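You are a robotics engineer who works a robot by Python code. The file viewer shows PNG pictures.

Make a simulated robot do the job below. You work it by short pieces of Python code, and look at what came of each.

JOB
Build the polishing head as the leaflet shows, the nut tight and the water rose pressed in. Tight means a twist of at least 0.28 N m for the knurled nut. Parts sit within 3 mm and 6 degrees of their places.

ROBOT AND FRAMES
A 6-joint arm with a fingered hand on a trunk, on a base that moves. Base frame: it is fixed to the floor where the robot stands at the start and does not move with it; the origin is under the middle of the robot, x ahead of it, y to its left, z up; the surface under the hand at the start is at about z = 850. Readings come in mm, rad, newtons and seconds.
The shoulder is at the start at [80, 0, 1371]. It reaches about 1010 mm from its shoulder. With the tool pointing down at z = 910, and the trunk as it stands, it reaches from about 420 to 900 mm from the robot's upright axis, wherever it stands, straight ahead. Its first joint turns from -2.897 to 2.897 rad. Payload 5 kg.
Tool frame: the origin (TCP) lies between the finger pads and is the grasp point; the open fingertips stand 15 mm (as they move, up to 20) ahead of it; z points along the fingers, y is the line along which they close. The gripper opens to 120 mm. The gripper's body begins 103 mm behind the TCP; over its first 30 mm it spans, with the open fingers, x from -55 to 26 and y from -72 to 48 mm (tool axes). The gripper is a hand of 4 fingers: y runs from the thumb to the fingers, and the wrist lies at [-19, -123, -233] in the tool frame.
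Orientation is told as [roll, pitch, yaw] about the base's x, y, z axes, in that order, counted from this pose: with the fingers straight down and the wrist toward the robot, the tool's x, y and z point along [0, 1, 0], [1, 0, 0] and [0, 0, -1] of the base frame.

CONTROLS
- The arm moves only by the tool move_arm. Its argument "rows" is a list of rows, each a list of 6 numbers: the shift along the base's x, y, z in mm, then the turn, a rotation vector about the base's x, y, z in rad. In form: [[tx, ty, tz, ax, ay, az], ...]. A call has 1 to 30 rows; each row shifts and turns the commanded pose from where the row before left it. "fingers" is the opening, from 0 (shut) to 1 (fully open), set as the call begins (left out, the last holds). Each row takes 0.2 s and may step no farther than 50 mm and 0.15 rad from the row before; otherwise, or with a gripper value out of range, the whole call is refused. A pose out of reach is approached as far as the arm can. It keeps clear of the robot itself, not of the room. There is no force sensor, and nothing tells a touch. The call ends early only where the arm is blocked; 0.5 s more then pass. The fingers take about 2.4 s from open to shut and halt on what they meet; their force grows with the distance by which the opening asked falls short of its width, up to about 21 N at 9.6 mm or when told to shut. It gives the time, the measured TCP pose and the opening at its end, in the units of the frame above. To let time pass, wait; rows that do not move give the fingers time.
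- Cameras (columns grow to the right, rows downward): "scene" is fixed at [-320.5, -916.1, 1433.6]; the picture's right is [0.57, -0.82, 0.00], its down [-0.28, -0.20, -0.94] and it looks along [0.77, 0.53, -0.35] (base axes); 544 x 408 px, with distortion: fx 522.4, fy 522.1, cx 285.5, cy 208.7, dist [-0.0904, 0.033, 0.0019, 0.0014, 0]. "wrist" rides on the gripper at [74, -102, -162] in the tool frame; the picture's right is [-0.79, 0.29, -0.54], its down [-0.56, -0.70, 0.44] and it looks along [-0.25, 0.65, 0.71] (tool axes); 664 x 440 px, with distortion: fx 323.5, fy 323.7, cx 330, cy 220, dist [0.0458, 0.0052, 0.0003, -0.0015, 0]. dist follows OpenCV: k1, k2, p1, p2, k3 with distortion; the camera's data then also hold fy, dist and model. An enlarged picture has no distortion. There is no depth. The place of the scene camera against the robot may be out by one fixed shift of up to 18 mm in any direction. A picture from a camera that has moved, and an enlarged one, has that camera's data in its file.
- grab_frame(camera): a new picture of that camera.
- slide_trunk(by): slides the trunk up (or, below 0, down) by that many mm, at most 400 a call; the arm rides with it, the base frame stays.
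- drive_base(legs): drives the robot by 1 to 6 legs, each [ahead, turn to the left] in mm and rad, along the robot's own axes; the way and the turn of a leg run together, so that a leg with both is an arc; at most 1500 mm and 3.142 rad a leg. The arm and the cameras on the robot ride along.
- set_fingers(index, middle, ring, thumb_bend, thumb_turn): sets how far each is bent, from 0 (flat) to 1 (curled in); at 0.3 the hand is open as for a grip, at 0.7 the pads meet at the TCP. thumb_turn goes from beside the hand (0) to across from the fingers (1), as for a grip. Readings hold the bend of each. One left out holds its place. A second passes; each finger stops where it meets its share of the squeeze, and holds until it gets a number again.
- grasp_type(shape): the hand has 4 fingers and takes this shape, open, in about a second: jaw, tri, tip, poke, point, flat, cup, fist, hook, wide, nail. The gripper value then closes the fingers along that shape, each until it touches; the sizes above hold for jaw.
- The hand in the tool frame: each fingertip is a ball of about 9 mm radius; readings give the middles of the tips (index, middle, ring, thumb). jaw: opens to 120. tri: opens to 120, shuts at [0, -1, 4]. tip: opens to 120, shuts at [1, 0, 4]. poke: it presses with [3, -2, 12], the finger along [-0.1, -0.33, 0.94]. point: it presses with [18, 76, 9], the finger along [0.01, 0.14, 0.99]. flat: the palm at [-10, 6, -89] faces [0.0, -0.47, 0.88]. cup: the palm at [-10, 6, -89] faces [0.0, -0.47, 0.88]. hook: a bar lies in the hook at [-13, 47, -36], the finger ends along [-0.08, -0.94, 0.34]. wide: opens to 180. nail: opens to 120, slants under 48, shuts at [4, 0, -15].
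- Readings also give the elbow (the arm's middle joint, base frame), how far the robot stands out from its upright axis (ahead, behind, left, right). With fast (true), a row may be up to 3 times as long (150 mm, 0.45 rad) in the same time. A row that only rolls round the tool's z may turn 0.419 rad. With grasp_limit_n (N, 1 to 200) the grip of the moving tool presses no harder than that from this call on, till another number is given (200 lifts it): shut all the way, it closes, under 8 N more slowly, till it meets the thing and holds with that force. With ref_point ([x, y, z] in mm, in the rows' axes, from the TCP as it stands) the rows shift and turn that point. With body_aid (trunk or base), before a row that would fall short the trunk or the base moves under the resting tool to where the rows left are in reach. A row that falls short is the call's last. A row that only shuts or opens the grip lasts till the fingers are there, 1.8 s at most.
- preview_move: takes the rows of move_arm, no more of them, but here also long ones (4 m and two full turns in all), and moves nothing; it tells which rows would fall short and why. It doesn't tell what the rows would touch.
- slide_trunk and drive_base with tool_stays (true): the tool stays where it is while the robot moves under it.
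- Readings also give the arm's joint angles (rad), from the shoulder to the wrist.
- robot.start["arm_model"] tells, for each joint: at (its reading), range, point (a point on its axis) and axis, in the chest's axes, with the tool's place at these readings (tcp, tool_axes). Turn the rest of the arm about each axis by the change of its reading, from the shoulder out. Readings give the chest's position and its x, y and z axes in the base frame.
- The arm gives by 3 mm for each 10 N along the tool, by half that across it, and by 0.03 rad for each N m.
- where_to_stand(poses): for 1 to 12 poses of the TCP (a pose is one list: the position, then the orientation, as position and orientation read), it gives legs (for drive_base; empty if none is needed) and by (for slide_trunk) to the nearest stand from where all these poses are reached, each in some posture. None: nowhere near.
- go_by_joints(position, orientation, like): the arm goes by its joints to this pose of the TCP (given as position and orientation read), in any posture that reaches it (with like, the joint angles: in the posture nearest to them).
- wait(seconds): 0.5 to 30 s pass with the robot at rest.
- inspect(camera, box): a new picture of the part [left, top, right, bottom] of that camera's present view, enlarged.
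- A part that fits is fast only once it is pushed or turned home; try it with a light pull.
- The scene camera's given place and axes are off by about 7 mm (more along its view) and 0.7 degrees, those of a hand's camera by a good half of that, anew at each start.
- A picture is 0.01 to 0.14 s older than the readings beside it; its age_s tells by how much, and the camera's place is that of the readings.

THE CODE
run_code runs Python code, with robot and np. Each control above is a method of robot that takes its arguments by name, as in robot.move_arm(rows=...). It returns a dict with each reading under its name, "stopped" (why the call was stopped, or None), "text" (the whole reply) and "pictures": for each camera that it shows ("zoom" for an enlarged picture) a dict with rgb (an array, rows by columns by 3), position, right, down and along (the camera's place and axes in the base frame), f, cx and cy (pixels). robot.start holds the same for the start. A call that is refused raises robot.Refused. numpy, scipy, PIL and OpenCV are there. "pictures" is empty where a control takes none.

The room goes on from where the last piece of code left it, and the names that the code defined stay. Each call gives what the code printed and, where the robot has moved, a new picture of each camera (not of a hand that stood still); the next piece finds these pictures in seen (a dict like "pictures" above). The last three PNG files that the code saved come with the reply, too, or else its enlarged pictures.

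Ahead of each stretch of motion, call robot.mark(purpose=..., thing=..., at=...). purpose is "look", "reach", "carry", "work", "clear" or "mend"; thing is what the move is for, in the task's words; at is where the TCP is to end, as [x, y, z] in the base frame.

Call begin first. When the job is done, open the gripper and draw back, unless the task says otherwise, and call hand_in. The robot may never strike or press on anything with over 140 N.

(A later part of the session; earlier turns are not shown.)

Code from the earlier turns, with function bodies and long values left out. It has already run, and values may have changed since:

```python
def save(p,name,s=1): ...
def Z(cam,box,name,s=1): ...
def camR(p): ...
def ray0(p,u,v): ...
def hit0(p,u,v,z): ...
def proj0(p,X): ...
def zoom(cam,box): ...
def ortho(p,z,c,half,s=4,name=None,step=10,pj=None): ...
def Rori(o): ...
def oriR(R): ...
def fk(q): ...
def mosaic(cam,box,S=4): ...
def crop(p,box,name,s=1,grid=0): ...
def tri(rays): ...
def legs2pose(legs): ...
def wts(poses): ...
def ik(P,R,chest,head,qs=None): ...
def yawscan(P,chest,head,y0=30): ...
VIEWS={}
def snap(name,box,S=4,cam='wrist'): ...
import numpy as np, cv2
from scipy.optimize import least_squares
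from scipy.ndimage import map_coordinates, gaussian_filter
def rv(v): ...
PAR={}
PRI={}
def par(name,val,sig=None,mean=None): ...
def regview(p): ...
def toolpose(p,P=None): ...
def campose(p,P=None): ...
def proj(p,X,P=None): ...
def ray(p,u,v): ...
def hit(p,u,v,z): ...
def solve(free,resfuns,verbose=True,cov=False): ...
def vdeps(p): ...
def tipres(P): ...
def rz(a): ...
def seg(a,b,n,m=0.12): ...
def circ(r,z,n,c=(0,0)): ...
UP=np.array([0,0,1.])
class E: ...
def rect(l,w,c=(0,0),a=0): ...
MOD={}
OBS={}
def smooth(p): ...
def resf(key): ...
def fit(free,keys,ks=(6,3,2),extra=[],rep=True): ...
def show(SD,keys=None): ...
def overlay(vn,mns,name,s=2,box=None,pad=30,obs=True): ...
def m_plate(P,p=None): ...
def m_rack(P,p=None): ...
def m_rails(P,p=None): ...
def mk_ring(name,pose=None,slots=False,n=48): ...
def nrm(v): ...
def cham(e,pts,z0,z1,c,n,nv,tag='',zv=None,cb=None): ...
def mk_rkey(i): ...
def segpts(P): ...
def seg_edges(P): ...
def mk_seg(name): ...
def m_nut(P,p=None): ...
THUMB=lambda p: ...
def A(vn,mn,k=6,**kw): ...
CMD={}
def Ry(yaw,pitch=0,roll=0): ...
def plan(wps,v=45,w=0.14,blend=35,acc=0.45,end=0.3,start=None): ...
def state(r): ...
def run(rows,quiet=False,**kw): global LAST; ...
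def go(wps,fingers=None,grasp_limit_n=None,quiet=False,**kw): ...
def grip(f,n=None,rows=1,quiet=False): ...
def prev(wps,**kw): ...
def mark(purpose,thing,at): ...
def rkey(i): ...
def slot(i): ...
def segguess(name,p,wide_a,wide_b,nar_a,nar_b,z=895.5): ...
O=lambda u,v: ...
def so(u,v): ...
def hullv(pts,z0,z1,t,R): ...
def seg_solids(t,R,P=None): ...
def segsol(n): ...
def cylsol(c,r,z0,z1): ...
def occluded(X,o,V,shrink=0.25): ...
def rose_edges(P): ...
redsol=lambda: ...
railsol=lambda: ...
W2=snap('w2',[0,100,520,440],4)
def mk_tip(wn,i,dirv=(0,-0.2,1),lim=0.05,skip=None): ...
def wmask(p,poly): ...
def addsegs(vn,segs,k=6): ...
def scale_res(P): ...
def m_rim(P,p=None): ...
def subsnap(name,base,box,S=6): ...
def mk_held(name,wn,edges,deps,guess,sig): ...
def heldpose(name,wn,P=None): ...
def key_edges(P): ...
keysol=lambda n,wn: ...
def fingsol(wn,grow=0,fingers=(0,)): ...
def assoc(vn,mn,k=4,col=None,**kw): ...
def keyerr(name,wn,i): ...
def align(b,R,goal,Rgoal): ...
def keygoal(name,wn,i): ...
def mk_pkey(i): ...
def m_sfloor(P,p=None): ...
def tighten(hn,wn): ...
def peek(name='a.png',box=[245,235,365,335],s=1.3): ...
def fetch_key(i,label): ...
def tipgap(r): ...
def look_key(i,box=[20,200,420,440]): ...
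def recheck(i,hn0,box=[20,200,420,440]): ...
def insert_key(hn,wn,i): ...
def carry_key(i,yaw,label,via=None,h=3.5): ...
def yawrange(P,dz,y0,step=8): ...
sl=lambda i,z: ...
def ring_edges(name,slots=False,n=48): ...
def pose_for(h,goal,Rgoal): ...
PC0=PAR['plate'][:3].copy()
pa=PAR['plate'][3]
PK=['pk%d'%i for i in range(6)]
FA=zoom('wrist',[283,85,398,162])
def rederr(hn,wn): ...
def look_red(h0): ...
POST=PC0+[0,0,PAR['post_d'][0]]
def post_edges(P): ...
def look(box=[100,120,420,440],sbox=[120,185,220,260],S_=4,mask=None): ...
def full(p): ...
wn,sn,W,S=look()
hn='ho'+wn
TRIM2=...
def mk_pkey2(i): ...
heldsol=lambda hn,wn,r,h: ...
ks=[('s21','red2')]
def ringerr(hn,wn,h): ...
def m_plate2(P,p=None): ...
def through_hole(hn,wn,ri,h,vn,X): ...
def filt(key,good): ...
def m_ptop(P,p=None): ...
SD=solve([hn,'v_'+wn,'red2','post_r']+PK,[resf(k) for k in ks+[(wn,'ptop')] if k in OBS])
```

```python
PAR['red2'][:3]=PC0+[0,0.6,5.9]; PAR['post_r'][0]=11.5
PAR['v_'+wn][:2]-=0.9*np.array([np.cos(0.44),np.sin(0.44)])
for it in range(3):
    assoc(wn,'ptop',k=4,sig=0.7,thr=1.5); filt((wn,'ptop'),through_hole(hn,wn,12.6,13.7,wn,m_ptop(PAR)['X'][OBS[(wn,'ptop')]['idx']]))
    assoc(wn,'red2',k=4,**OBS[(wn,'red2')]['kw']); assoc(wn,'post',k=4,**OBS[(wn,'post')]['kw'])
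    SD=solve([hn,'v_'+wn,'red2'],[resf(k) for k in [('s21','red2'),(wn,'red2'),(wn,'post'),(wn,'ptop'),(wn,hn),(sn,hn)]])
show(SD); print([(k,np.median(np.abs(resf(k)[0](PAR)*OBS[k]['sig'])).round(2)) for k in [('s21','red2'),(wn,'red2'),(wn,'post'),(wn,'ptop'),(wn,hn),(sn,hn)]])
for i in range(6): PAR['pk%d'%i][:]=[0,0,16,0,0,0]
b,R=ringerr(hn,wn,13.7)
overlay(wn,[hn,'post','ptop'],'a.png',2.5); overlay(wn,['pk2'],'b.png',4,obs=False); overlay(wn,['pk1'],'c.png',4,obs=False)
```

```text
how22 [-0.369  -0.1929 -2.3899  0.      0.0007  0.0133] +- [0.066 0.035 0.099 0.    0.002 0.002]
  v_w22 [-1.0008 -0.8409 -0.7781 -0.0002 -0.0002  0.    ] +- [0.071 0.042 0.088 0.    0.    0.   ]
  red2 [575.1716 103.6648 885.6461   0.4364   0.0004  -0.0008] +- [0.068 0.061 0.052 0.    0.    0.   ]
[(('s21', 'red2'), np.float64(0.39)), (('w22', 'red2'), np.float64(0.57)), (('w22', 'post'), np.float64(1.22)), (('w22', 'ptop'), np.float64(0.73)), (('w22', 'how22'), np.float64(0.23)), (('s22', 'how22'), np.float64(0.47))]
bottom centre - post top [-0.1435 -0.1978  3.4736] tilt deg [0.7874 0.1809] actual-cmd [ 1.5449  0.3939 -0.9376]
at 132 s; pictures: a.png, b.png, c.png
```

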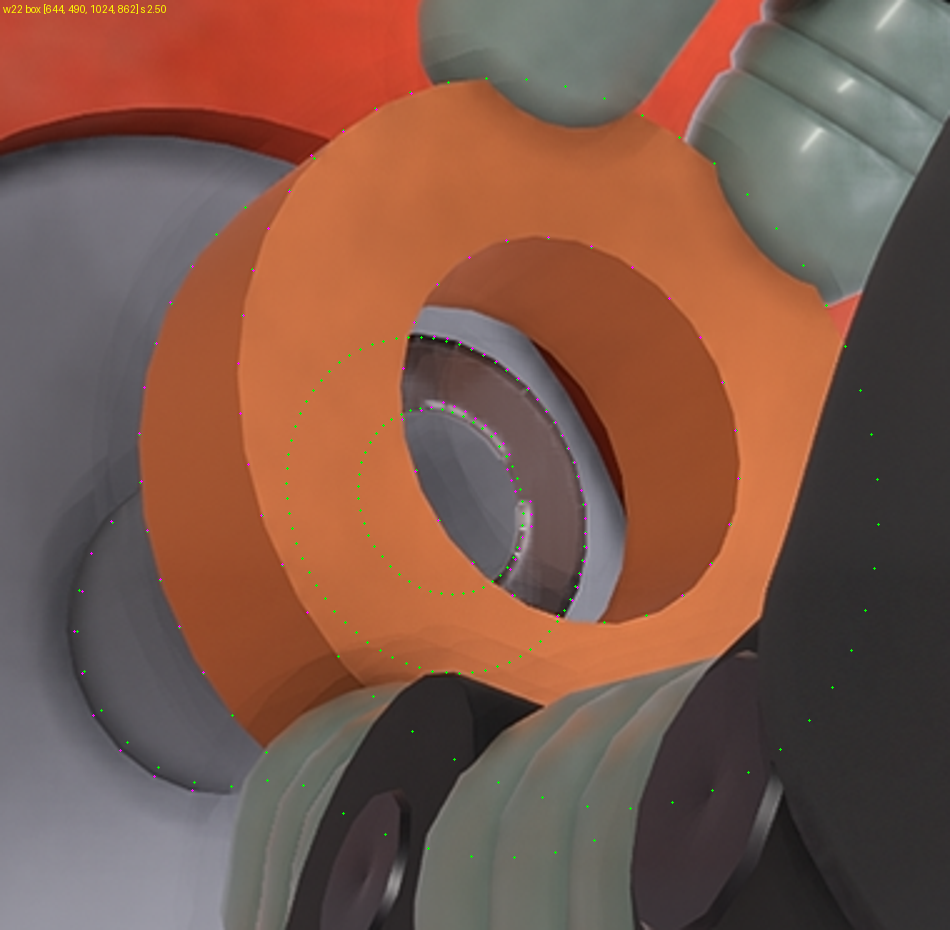

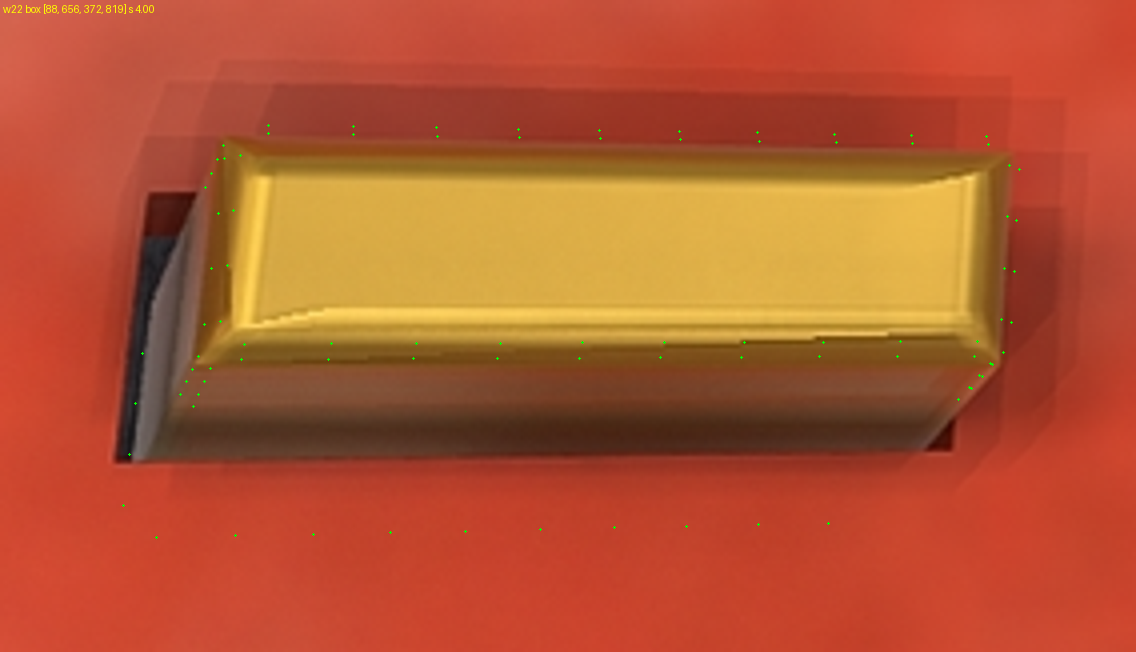

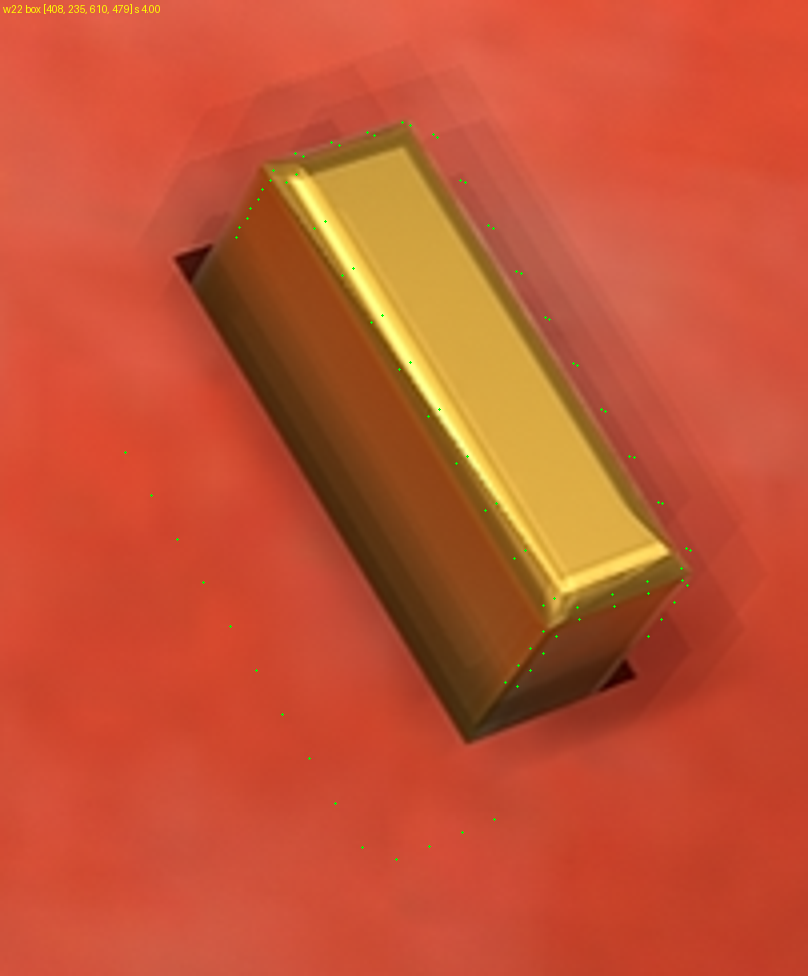

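```python
def upright(R):
    z=R[:,2]; ax=np.cross(z,UP); return rv(ax)@R
g,Rg=align(b+[0.25,0.12,0],R,POST,upright(R))
r=go([(g+[0,0,2],Rg),g+[0,0,-5]],v=3,blend=1,acc=0.5,end=1,w=0.01)
wn2,sn2,W,S=look([240,200,400,380]); W['masks']=[wmask(W,TRIM2)]
mk_held('tmp',wn2,ring_edges('orange'),['orange_d'],PAR[hn],[1.5,1.5,1.5,1e-9,.05,.05])
overlay(wn2,['tmp'],'a.png',2,obs=False); overlay(sn2,['tmp'],'b.png',3,obs=False)
```

```text
t 133.8 tcp [577.9 103.9 924.3] cmd [574.4 103.3 925.6] ori [-0.003 -0.015  0.44 ] cmd [-0.003 -0.014  0.436] gap 39.0 chest z 1454.2 stopped None
   tips [[10.7, 27.2, 4.7], [-10.9, 27.8, 5.2], [-33.4, -5.3, -78.1], [0.6, -30.6, 3.2]] q [-0.799, 0.112, 0.0, 1.873, -0.143, -1.337, 0.208]
w23 (718, 664, 3) cam in tool [  73.201  -103.1643 -161.3859] [-0.7888  0.2872 -0.5434 -0.5603 -0.6996  0.4435 -0.2528  0.6543  0.7127]
at 134 s; pictures: scene, wrist, a.png, b.png
```

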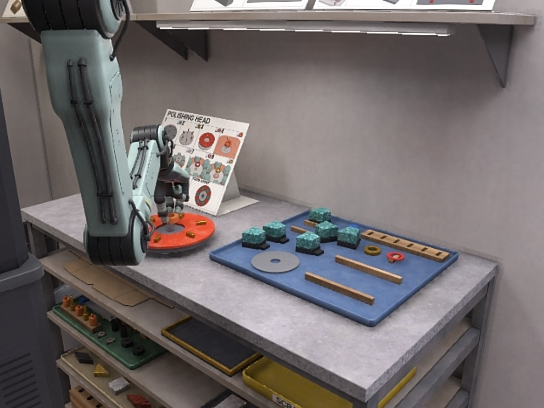

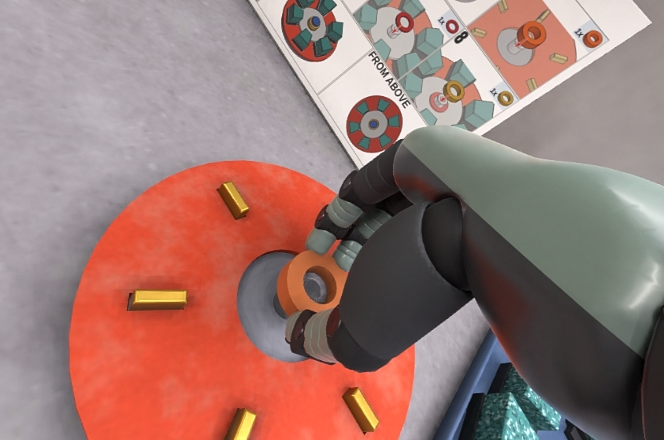

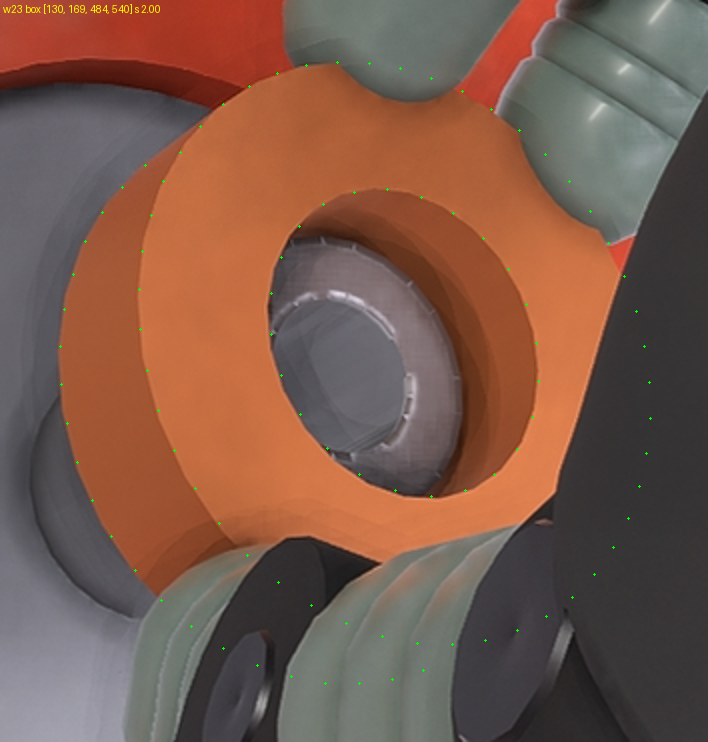

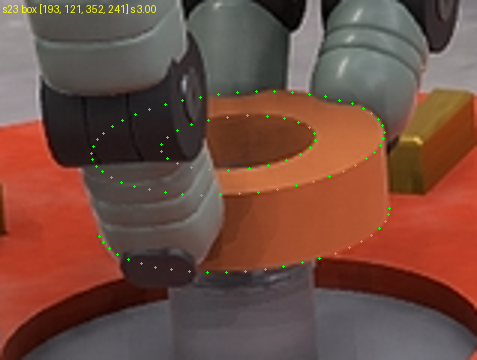

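```python
mark('carry','orange spacer',CMD['p']+[0,0,-22.5])
r=go([CMD['p']+[0,0,-22.5]],v=8,acc=0.5,end=0.35)
mark('clear','orange spacer',CMD['p']); r=grip(55/120)
im=cv2.resize(np.asarray(FA['rgb']).astype(np.uint8),None,fx=2,fy=2,interpolation=cv2.INTER_CUBIC).astype(int)
Rr_,Gg,Bb=im[...,0],im[...,1],im[...,2]
from scipy import ndimage as ndi
gray=im.mean(2)
# disc = everything not paper-white around the centre
lab,n=ndi.label(ndi.binary_fill_holes(gray<140)); c0=(int(366/1.6*2),int(525/1.6*2)); 
disc=ndi.binary_opening(lab==lab[c0],iterations=8); lab,n=ndi.label(disc); disc=lab==lab[c0]
co=max(cv2.findContours(disc.astype(np.uint8),cv2.RETR_EXTERNAL,cv2.CHAIN_APPROX_NONE)[0],key=len)[:,0].astype(float)
gm=(abs(Rr_-Gg)<22)&(abs(Gg-Bb)<22)&(gray>105)&(gray<185)&disc; lab,n=ndi.label(ndi.binary_opening(gm,iterations=3)); gm=ndi.binary_fill_holes(lab==np.argmax(np.bincount(lab.ravel())[1:])+1)
cg=max(cv2.findContours(gm.astype(np.uint8),cv2.RETR_EXTERNAL,cv2.CHAIN_APPROX_NONE)[0],key=len)[:,0].astype(float)
tm=(Gg>Rr_+25)&(Gg>80)&(Bb<Gg+15)&disc; lab,n=ndi.label(ndi.binary_opening(tm,iterations=2))
def Hm(x,q):
    q=(q-[c0[1],c0[0]])/400; w=1+x[5]*q[:,0]+x[6]*q[:,1]
    return np.stack([(x[0]*q[:,0]+x[1]*q[:,1]+x[3])/w,(x[2]*q[:,1]+x[4])/w],1)
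s=least_squares(lambda x:np.r_[np.linalg.norm(Hm(x,co),axis=1)-121-x[7],np.linalg.norm(Hm(x,cg),axis=1)-59+x[7]],[121,0,115,0,0,0,0,0.5],loss='soft_l1',f_scale=0.2); print(s.x,np.median(np.abs(s.fun)))
for l in range(1,n+1):
    m=lab==l
    if m.sum()<3000: continue
    q=Hm(s.x,np.argwhere(m)[:,::-1].astype(float)); c=q.mean(0); e=c/np.linalg.norm(c); rr=q@e; tt=q@[-e[1],e[0]]; mid=np.abs(tt)<5
    print('angle %.1f inner %.1f outer %.1f centre %.2f'%(np.degrees(np.arctan2(c[1],c[0])),np.percentile(rr[mid],0.3),np.percentile(rr[mid],99.7),rr[mid].mean()))
Z('scene',[120,190,220,265],'a.png',1.8)
```

```text
t 135.2 tcp [578.  103.2 902.6] cmd [574.4 103.3 903.1] ori [-0.003 -0.015  0.44 ] cmd [-0.003 -0.014  0.436] gap 39.0 chest z 1454.2 stopped None
   tips [[10.7, 27.2, 4.7], [-10.9, 27.8, 5.2], [-33.4, -5.3, -78.1], [0.6, -30.6, 3.2]] q [-0.799, 0.098, 0.0, 1.822, -0.145, -1.272, 0.218]
t 136.9 tcp [578.1 103.2 902.8] cmd [574.4 103.3 903.1] ori [-0.003 -0.017  0.44 ] cmd [-0.003 -0.014  0.436] gap 54.7 chest z 1454.2 stopped None
   tips [[10.6, 35.5, 3.9], [-10.8, 36.6, 5.2], [-33.1, -8.4, -65.8], [0.1, -38.0, 3.6]] q [-0.799, 0.098, 0.0, 1.822, -0.145, -1.272, 0.218]
[121.7631   3.5575 115.532    0.1617   0.0413   0.0234  -0.0162   0.8251] 0.13996329433121535
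angle -70.7 inner 65.4 outer 104.9 centre 85.28
angle -130.7 inner 65.6 outer 105.0 centre 85.25
angle -10.6 inner 65.9 outer 104.7 centre 85.36
angle 169.2 inner 65.8 outer 104.6 centre 85.07
angle 49.2 inner 65.4 outer 104.7 centre 85.07
angle 109.2 inner 65.8 outer 105.2 centre 85.42
at 137 s; pictures: scene, wrist, a.png
```

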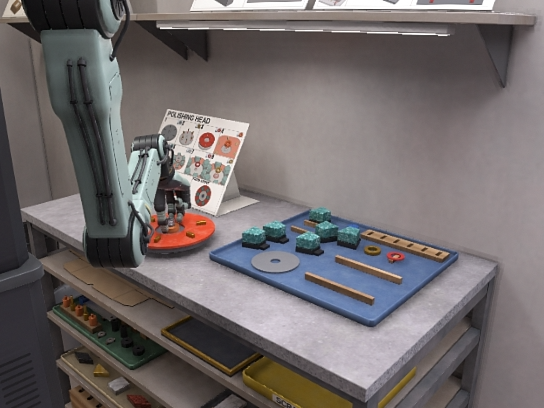

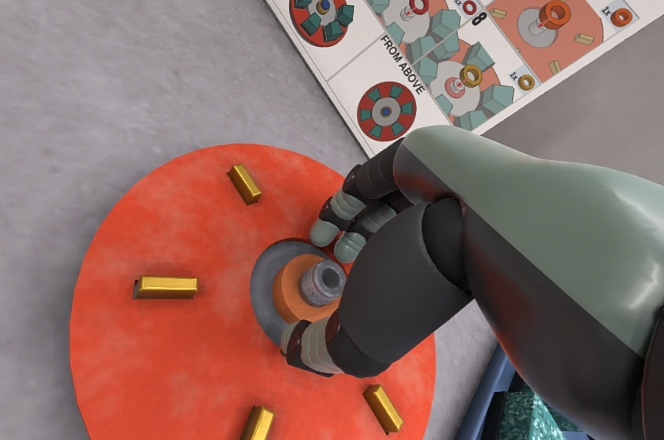

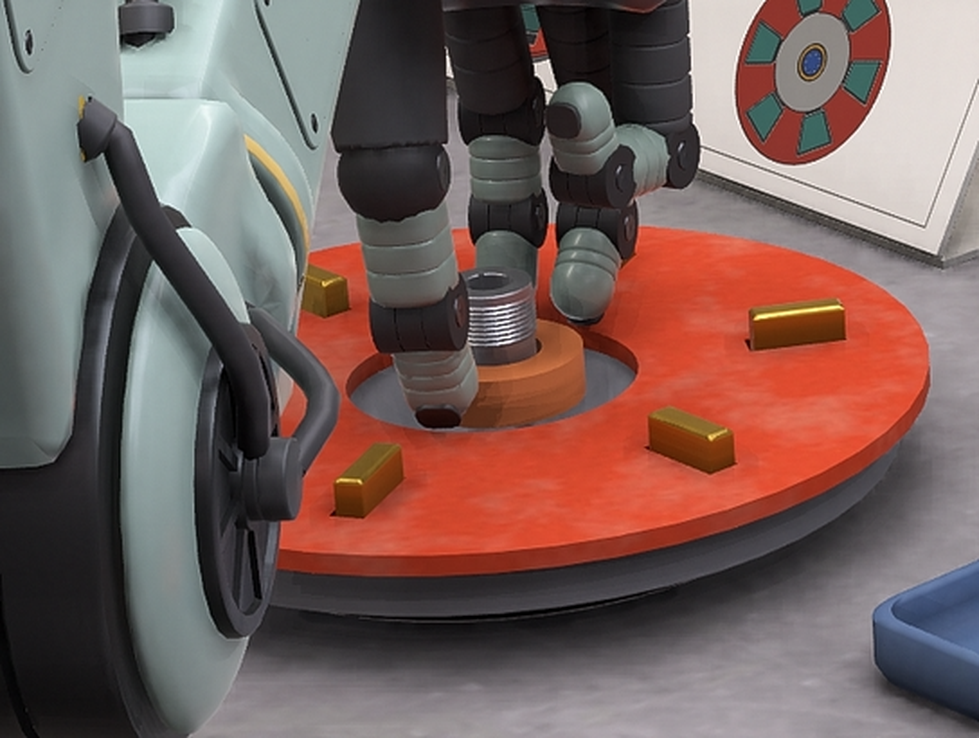

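```python
CH=[None]
_smooth=smooth if '_smooth' not in globals() else _smooth
def smooth(p):
    s=_smooth(p)
    if CH[0] is None: return s
    k='sm_'+CH[0]
    if k not in p:
        a={'rg':lambda:s[0]-s[1],'gb':lambda:s[1]-s[2],'rb':lambda:s[0]-s[2]}[CH[0]]()+300; a[(s[0]+s[1]+s[2])<1]=0; p[k]=[a,a,a]
    return p[k]
_assoc4=assoc if '_assoc4' not in globals() else _assoc4
def assoc(vn,mn,k=4,chan=None,keep=None,**kw):
    CH[0]=chan
    try: n=_assoc4(vn,mn,k=k,**kw)
    finally: CH[0]=None
    if not n: return 0
    o=OBS[(vn,mn)]; o['kw'].update(chan=chan,keep=keep)
    if keep:
        good=keep(MOD[mn][0](PAR,VIEWS[vn])['X'][o['idx']],o,VIEWS[vn]); filt((vn,mn),good)
        if not good.any(): OBS.pop((vn,mn)); return 0
    return len(o['idx'])
def sidecol(o,p,dd=3):
    sm=_smooth(p); return [np.stack([map_coordinates(c,[q[:,1],q[:,0]],order=1) for c in sm],1) for q in (o['uv']-dd*o['n'],o['uv']+dd*o['n'])]
isred=lambda c:(c[:,0]>1.75*c[:,1])&(c[:,0]>70)
def onered(X,o,p): a,b=sidecol(o,p); return isred(a)!=isred(b)
def mk_pkey3(i):
    def f(P,p=None):
        x,y,z,a=P['plate']; l,w,c=P['key_p']; q=P['pk%d'%i]; R=rz(a+i*np.pi/3); e=E(); pts=rect(l,w)
        cham(e,pts,-27,0,c,[10,4,10,4],1); tags=np.array(e.tag); e2=E()
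        keep=np.array([t.startswith(('top','tsh')) for t in tags])
        e2.X=[np.vstack(e.X)[keep]];e2.T=[np.vstack(e.T)[keep]];e2.A=[np.vstack(e.A)[keep]];e2.B=[np.vstack(e.B)[keep]];e2.tag=list(tags[keep])
        e2.prism(pts,-10,-c,1,5,top=False,bottom=False)
        return e2.out(np.array([x,y,z])+R@(q[:3]+[P['plate_d'][1],0,0]),R@rv([q[4],q[5],0])@rz(q[3]))
    MOD['pk%d'%i]=(f,['pk%d'%i,'plate','key_p','plate_d'])
par('key_p',[26,8,1.2],[.3,.3,.3])
for i in range(6): mk_pkey3(i); par('pk%d'%i,[0,0,16.1,0,0,0],[.3,.3,.2,.015,.006,.006])
wn,sn,W,S=look([60,130,440,440]); w22='w22'
TRIM3=[(276,330),(284,316),(318,316),(338,308),(345,268),(330,252),(318,250),(306,240),(314,205),(348,165),(400,120),(664,120),(664,440),(600,440),(500,370),(470,300),(392,380),(345,384),(330,382),(285,372)]
W['masks']=[wmask(W,TRIM3)]
postsol=lambda:[cylsol(PC0,12.3,880,913.3),cylsol(PC0,24,880,893.3)]
farside=lambda X,o,p:((X-POST)[:,:2]@nrm((POST-campose(p)[0])[:2]))>1
PAR['red2'][:3]=PC0+[0,0.6,5.9]
ks=[]
assoc(wn,'ptop',k=12,tags=['edge'],sig=0.7,chan='rg',keep=farside)
for vn in (wn,w22,'s21'):
    if assoc(vn,'red2',k=10 if vn==wn else 4,tags=['otop','itop'],chan='rg',solids=(lambda:postsol()+(heldsol('how22',w22,25,14) if vn==w22 else [])),sig=0.8,sil=False,keep=onered,thr=5): ks.append((vn,'red2'))
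SD=fit(['v_'+wn],[(wn,'red2')],ks=(0,6,3))
for vn in (wn,w22,'s21'):
    for i in range(6):
        if assoc(vn,'pk%d'%i,k=5,sil=True,chan='rg',sig=0.7,keep=onered,thr=5): ks.append((vn,'pk%d'%i))
assoc(wn,'ptop',k=5,tags=['edge','bore'],sig=1,keep=farside); ks.append((wn,'ptop'))
SD=fit(['v_'+wn,'v_'+w22,'red2','key_p']+PK,ks,ks=(0,4,3),extra=[resf((w22,'ptop'))]); show(SD)
overlay(wn,['red2','ptop']+PK,'a.png',1,box=full(W))
print(toolpose(W)[0]-CMD['p'])
```

```text
w24 (1236, 1508, 3) cam in tool [  75.5656 -102.9238 -162.7005] [-0.7893  0.289  -0.5417 -0.5603 -0.7     0.4429 -0.2511  0.6531  0.7144]
('w24', 'red2') 46 med 0.49; 
('w24', 'red2') 46 med 0.46; ('w22', 'red2') 41 med 0.27; ('s21', 'red2') 59 med 0.76; ('w24', 'pk1') 15 med 0.08; ('w24', 'pk2') 19 med 0.10; ('w24', 'pk3') 7 med 0.04; ('w24', 'pk4') 16 med 0.18; ('w22', 'pk1') 16 med 0.14; ('w22', 'pk2') 12 med 0.16; ('w22', 'pk3') 10 med 0.06; ('w22', 'pk4') 15 med 0.09; ('s21', 'pk1') 8 med 1.08; ('s21', 'pk2') 14 med 0.24; ('s21', 'pk3') 4 med 0.38; ('s21', 'pk4') 14 med 1.03; ('s21', 'pk5') 16 med 0.13; ('w24', 'ptop') 39 med 0.81; 
  v_w24 [-0.1683 -0.3323 -1.0489 -0.0004 -0.0002  0.0002] +- [0.063 0.035 0.07  0.    0.    0.   ]
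  v_w22 [-1.1194 -0.801  -0.7323 -0.0002  0.     -0.0002] +- [0.065 0.035 0.083 0.    0.    0.   ]
  red2 [574.9795 103.7354 885.4854   0.4364   0.001   -0.0006] +- [0.061 0.046 0.061 0.    0.    0.   ]
  key_p [25.323   7.4281  0.7896] +- [0.061 0.102 0.169]
  pk0 [ 0.   0.  16.1  0.   0.   0. ] +- [0.3   0.3   0.2   0.015 0.006 0.006]
  pk1 [ 0.4328  0.5437 16.2894  0.0088  0.0002  0.0024] +- [0.108 0.146 0.16  0.006 0.006 0.006]
  pk2 [ 0.047   0.08   16.3572 -0.0068 -0.0008 -0.0012] +- [0.065 0.085 0.118 0.004 0.006 0.006]
  pk3 [-0.1926 -0.1006 16.2809  0.007  -0.      0.0017] +- [0.07  0.105 0.149 0.008 0.006 0.006]
  pk4 [-0.3332 -0.5554 16.2581  0.0096 -0.0007  0.0036] +- [0.102 0.115 0.131 0.005 0.006 0.005]
  pk5 [ 0.3318  0.1332 16.3166 -0.0008  0.0004 -0.0004] +- [0.15  0.268 0.135 0.014 0.006 0.006]
[ 2.7848  0.2258 -1.0679]
at 137 s; pictures: a.png
```

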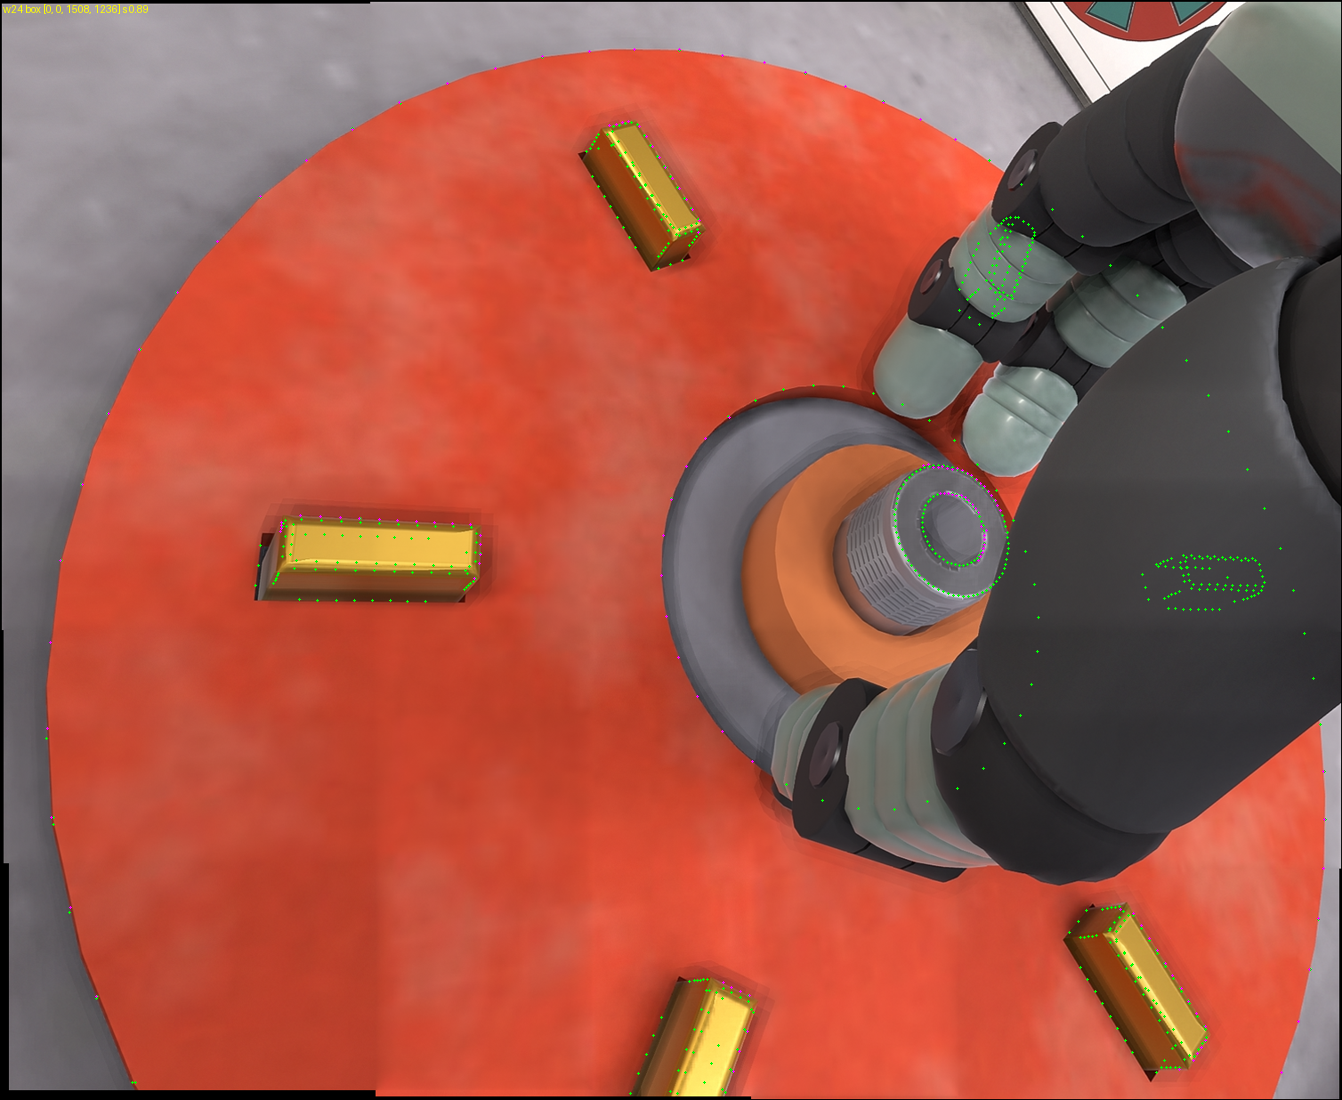

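```python
for key in ks:
    if key in OBS and OBS[key]['kw'].get('chan'): OBS[key]['kw']['chan']=None; OBS[key]['kw']['thr']=2.5
SD=fit(['v_'+wn,'v_'+w22,'red2','key_p']+PK,ks,ks=(2,1.5),extra=[resf((w22,'ptop'))]); show(SD)
print('wall',hit(W2,400/0.77,40+33/0.77,850),hit(W2,940/0.77,40+400/0.77,850))
FLOOR=PAR['floor'][0]; REDTOP=885.4
def segpick(s,rel,h=29):
    """tool pose for a segment; rel: the hand's yaw against the segment's axis"""
    x,y,a=PAR[s]; yw=(a+rel+np.pi)%(2*np.pi)-np.pi; return np.array([x,y,FLOOR+h+4.3]),Ry(yw),yw
def segplace(i,rel,h=29):
    yw=(pa+i*np.pi/3+rel+np.pi)%(2*np.pi)-np.pi; return np.array([*slot(i)[:2],REDTOP+h+4.3]),Ry(yw),yw
JOBS=[('sF',-np.pi/2,2),('sE',np.pi,4),('sD',0,5),('sC',np.pi,3),('sB',0,0),('sA',0,1)]
ch=np.array([68.3,-209.5,1454.2])
for s,rel,i in JOBS:
    g,Rg,y1=segpick(s,rel); q,Rq,y2=segplace(i,rel); out=[]
    for P_,R_ in ((g,Rg),(g+[0,0,50],Rg),(g+[0,0,85],Rg),(q+[0,0,55],Rq),(q+[0,0,30],Rq),(q,Rq)):
        qq,e,el=ik(P_,R_,ch,-0.136); out.append((round(e,1),round(qq[5],2),round(qq[3],2)))
    print(s,i,round(np.degrees(y1)),round(np.degrees(y2)),out)
```

```text
('w24', 'red2') 45 med 0.45; ('w22', 'red2') 41 med 0.34; ('s21', 'red2') 58 med 0.75; ('w24', 'pk1') 14 med 0.14; ('w24', 'pk2') 19 med 0.11; ('w24', 'pk3') 8 med 0.10; ('w24', 'pk4') 14 med 0.10; ('w22', 'pk1') 14 med 0.18; ('w22', 'pk2') 10 med 0.14; ('w22', 'pk3') 10 med 0.13; ('w22', 'pk4') 14 med 0.13; ('s21', 'pk1') 8 med 1.09; ('s21', 'pk2') 14 med 0.21; ('s21', 'pk3') 4 med 0.34; ('s21', 'pk4') 14 med 0.98; ('s21', 'pk5') 15 med 0.16; ('w24', 'ptop') 35 med 0.58; 
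  v_w24 [-0.204  -0.3229 -1.021  -0.0005 -0.0002  0.0002] +- [0.063 0.034 0.07  0.    0.    0.   ]
  v_w22 [-1.1077 -0.8103 -0.74   -0.0002  0.     -0.0002] +- [0.064 0.035 0.083 0.    0.    0.   ]
  red2 [574.9893 103.7598 885.4616   0.4364   0.0009  -0.0006] +- [0.061 0.045 0.061 0.    0.    0.   ]
  key_p [25.6124  7.4892  0.9263] +- [0.067 0.099 0.169]
  pk0 [ 0.   0.  16.1  0.   0.   0. ] +- [0.3   0.3   0.2   0.015 0.006 0.006]
  pk1 [ 0.2019  0.6022 16.2948  0.0047  0.0002  0.0003] +- [0.117 0.146 0.163 0.006 0.006 0.006]
  pk2 [ 0.1421  0.0289 16.2931 -0.0085  0.0001  0.0005] +- [0.064 0.085 0.118 0.004 0.006 0.006]
  pk3 [-0.0554 -0.0516 16.2832  0.0048 -0.0001  0.0014] +- [0.072 0.103 0.149 0.008 0.006 0.006]
  pk4 [-0.3822 -0.5305 16.2687  0.0085 -0.001   0.0011] +- [0.105 0.116 0.131 0.005 0.006 0.006]
  pk5 [ 0.2188  0.1127 16.2733 -0.0012  0.0003 -0.0001] +- [0.163 0.268 0.135 0.014 0.006 0.006]
wall [1003.0162 -165.4107  850.    ] [ 987.1903 -341.8178  850.    ]
sF 2 -12 55 [(np.float64(0.0), np.float64(-0.9), np.float64(0.76)), (np.float64(0.0), np.float64(-1.06), np.float64(0.95)), (np.float64(0.0), np.float64(-1.16), np.float64(1.04)), (np.float64(0.0), np.float64(-1.51), np.float64(2.0)), (np.float64(0.0), np.float64(-1.44), np.float64(1.96)), (np.float64(0.0), np.float64(-1.35), np.float64(1.89))]
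sE 4 3 85 [(np.float64(0.0), np.float64(-1.08), np.float64(1.2)), (np.float64(0.0), np.float64(-1.22), np.float64(1.33)), (np.float64(0.0), np.float64(-1.31), np.float64(1.4)), (np.float64(0.0), np.float64(-1.8), np.float64(1.87)), (np.float64(0.0), np.float64(-1.74), np.float64(1.82)), (np.float64(0.0), np.float64(-1.68), np.float64(1.76))]
sD 5 -20 -35 [(np.float64(0.0), np.float64(-1.14), np.float64(1.3)), (np.float64(0.0), np.float64(-1.27), np.float64(1.42)), (np.float64(0.0), np.float64(-1.36), np.float64(1.49)), (np.float64(0.0), np.float64(-1.79), np.float64(1.65)), (np.float64(0.0), np.float64(-1.74), np.float64(1.61)), (np.float64(0.0), np.float64(-1.67), np.float64(1.54))]
sC 3 -94 25 [(np.float64(0.0), np.float64(-1.8), np.float64(1.15)), (np.float64(0.0), np.float64(-1.92), np.float64(1.28)), (np.float64(0.0), np.float64(-1.99), np.float64(1.35)), (np.float64(0.0), np.float64(-1.55), np.float64(2.2)), (np.float64(0.0), np.float64(-1.47), np.float64(2.15)), (np.float64(0.0), np.float64(-1.38), np.float64(2.08))]
sB 0 85 25 [(np.float64(0.0), np.float64(-1.6), np.float64(1.04)), (np.float64(0.0), np.float64(-1.71), np.float64(1.18)), (np.float64(0.0), np.float64(-1.78), np.float64(1.25)), (np.float64(0.0), np.float64(-1.41), np.float64(1.7)), (np.float64(0.0), np.float64(-1.34), np.float64(1.65)), (np.float64(0.0), np.float64(-1.26), np.float64(1.59))]
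sA 1 92 85 [(np.float64(0.0), np.float64(-1.74), np.float64(1.3)), (np.float64(0.0), np.float64(-1.84), np.float64(1.42)), (np.float64(0.0), np.float64(-1.91), np.float64(1.49)), (np.float64(0.0), np.float64(-1.57), np.float64(1.58)), (np.float64(0.0), np.float64(-1.51), np.float64(1.53)), (np.float64(0.0), np.float64(-1.44), np.float64(1.47))]
at 137 s; pictures: none, as the robot has not moved
```

```python
par('ptop_d',[34.5,11.5,6.2,0.3],[1,.5,.5,.3])
def m_ptop(P,p=None):
    x,y,z,a=P['plate']; ph,r,pb,dz=P['ptop_d']; e=E().cyl(pb,0,ph-dz,48,'bore',bottom=False).cyl(r,0,ph,72,'edge',bottom=False)
    return e.out(np.array([x,y,z]),rz(a))
MOD['ptop']=(m_ptop,['plate','ptop_d'])
for k in [k for k in OBS if k[1]=='ptop']: OBS.pop(k)
ks2=[k for k in ks if k in OBS and k[1]!='ptop']
for i in range(6): PRI['pk%d'%i][1][:2]=0.25
SD=fit(['v_'+wn,'v_'+w22,'red2','key_p']+PK,ks2,ks=(2,2,1.5)); show(SD,['v_'+wn,'v_'+w22,'red2']+PK)
kp=[]
for vn in ('s21','w4',wn):
    if assoc(vn,'ptop',k=3 if vn=='s21' else 6,tags=['edge'],sig=0.7,keep=farside): kp.append((vn,'ptop'))
SD=fit(['ptop_d'],kp,ks=(0,3,2)); show(SD)
overlay(wn,['ptop'],'a.png',5); overlay('s21',['ptop'],'b.png',9); overlay('w4',['ptop'],'c.png',4)
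```

```text
('w24', 'red2') 44 med 0.34; ('w22', 'red2') 41 med 0.29; ('s21', 'red2') 58 med 0.13; ('w24', 'pk1') 14 med 0.14; ('w24', 'pk2') 17 med 0.13; ('w24', 'pk3') 7 med 0.08; ('w24', 'pk4') 14 med 0.17; ('w22', 'pk1') 14 med 0.16; ('w22', 'pk2') 10 med 0.11; ('w22', 'pk3') 9 med 0.17; ('w22', 'pk4') 14 med 0.21; ('s21', 'pk1') 8 med 0.29; ('s21', 'pk2') 14 med 0.05; ('s21', 'pk3') 4 med 0.06; ('s21', 'pk4') 14 med 0.20; ('s21', 'pk5') 15 med 0.09; 
  v_w24 [ 0.4153 -0.3904 -0.7793 -0.0004 -0.0001  0.0002] +- [0.093 0.099 0.076 0.    0.    0.   ]
  v_w22 [-0.4567 -0.8577 -0.4654 -0.0002  0.0002 -0.0002] +- [0.096 0.102 0.088 0.    0.    0.   ]
  red2 [575.6606 103.7354 885.6098   0.4364   0.0008  -0.0005] +- [0.093 0.102 0.065 0.    0.    0.   ]
  pk0 [ 0.   0.  16.1  0.   0.   0. ] +- [0.25  0.25  0.2   0.015 0.006 0.006]
  pk1 [ 0.1873  0.1476 16.259   0.0048  0.      0.0004] +- [0.136 0.149 0.153 0.006 0.006 0.006]
  pk2 [-0.3521 -0.0799 16.1767 -0.0071  0.0003  0.0009] +- [0.078 0.141 0.119 0.004 0.006 0.006]
  pk3 [-0.5483  0.077  16.1567  0.0026  0.0001  0.0002] +- [0.118 0.143 0.148 0.008 0.006 0.006]
  pk4 [-0.344  -0.0174 16.1359  0.0081 -0.0003  0.0011] +- [0.132 0.136 0.13  0.005 0.006 0.005]
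  pk5 [ 0.1584  0.0243 16.1853 -0.0002  0.0001 -0.0005] +- [0.152 0.231 0.13  0.014 0.006 0.006]
('s21', 'ptop') 34 med 0.32; ('w4', 'ptop') 15 med 0.63; ('w24', 'ptop') 19 med 1.15; 
  ptop_d [34.8998 11.2685  6.2     0.3   ] +- [0.073 0.036 0.5   0.3  ]
at 137 s; pictures: a.png, b.png, c.png
```

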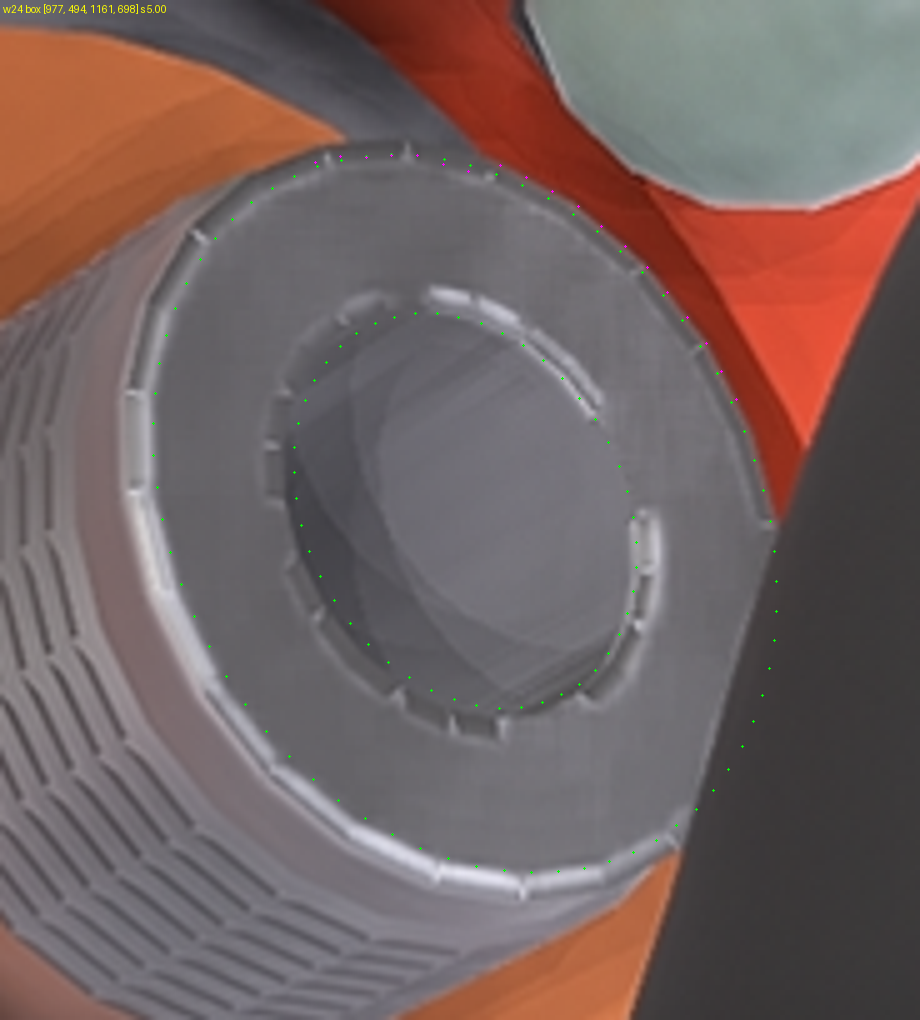

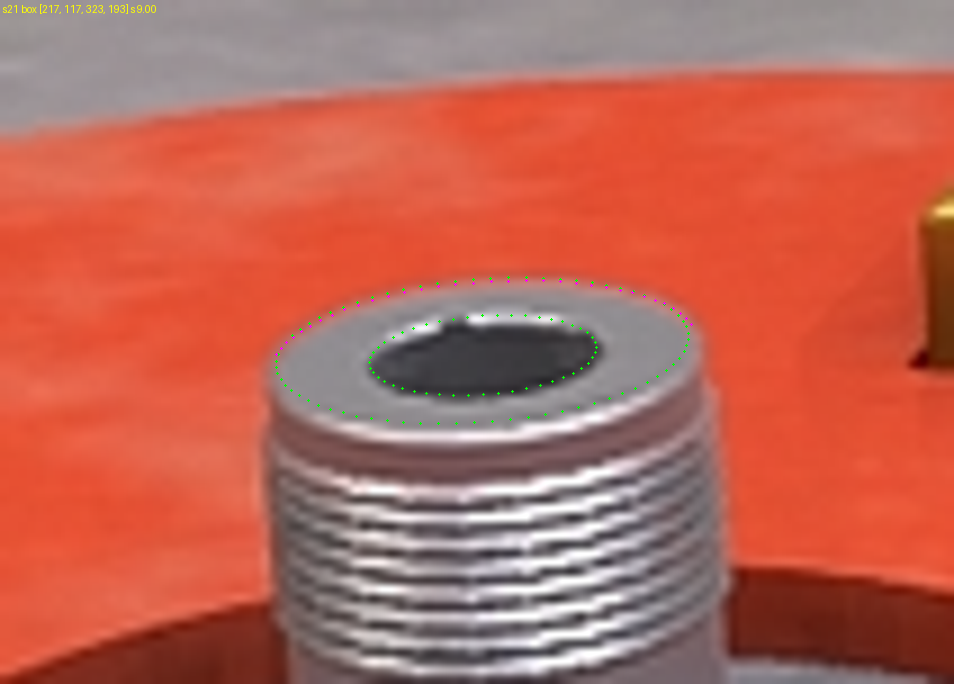

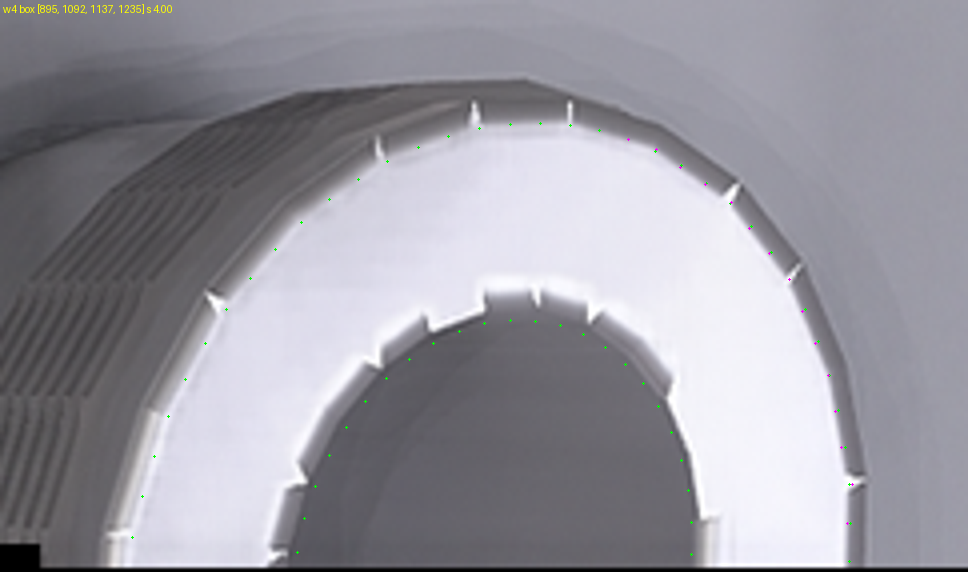

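```python
PAR['post_d'][0]=34.8; PAR['ptop_d'][:]=[34.8,11.4,6.4,0.3]; POST=PC0+[0,0,34.8]
OFF=np.array([2.3,0.3,-0.6])   # where the hand has lately stood against its command
def fetch_seg(s,rel,label,h=30,via=[],up=62,f=58):
    g,Rg,yw=segpick(s,rel,h); g=g-Rg@[0,-0.8,0]-OFF; p0=CMD['p'].copy()
    wps=[p0+[0,0,up]]+via+[(g+[0,0,55],Rg),g]
    rows=plan(wps,end=0.14,blend=28)
    txt=robot.preview_move(rows=rows[:30])['text'].split('\n')[0]; assert txt.startswith('every'),txt
    mark('reach',label,g); return run(rows,fingers=f/120)
r=fetch_seg('sF',-np.pi/2,'segment 1')
peek('a.png',[200,170,420,400],1.3)
wn,sn,W,S=look([200,170,420,400],[280,180,380,255]); overlay(wn,['sF'],'a.png',1.2,box=full(W)); overlay(sn,['sF'],'b.png',2,box=full(S))
```

```text
t 140.5 tcp [ 912.7 -168.5  892.6] cmd [ 909.1 -169.1  890.9] ori [ 0.     0.003 -0.206] cmd [ 0.     0.    -0.214] gap 56.9 chest z 1454.2 stopped None
   tips [[12.3, 37.2, 4.4], [-10.7, 38.2, 5.7], [-33.3, -9.7, -65.7], [-0.5, -38.8, 3.6]] q [-0.225, 0.757, 0.0, 0.747, -0.225, -0.894, 0.38]
w25 (916, 879, 3) cam in tool [  73.583  -101.0602 -160.6975] [-0.7891  0.287  -0.5431 -0.5603 -0.6987  0.4448 -0.2518  0.6553  0.7121]
at 141 s; pictures: scene, wrist, a.png, b.png
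```

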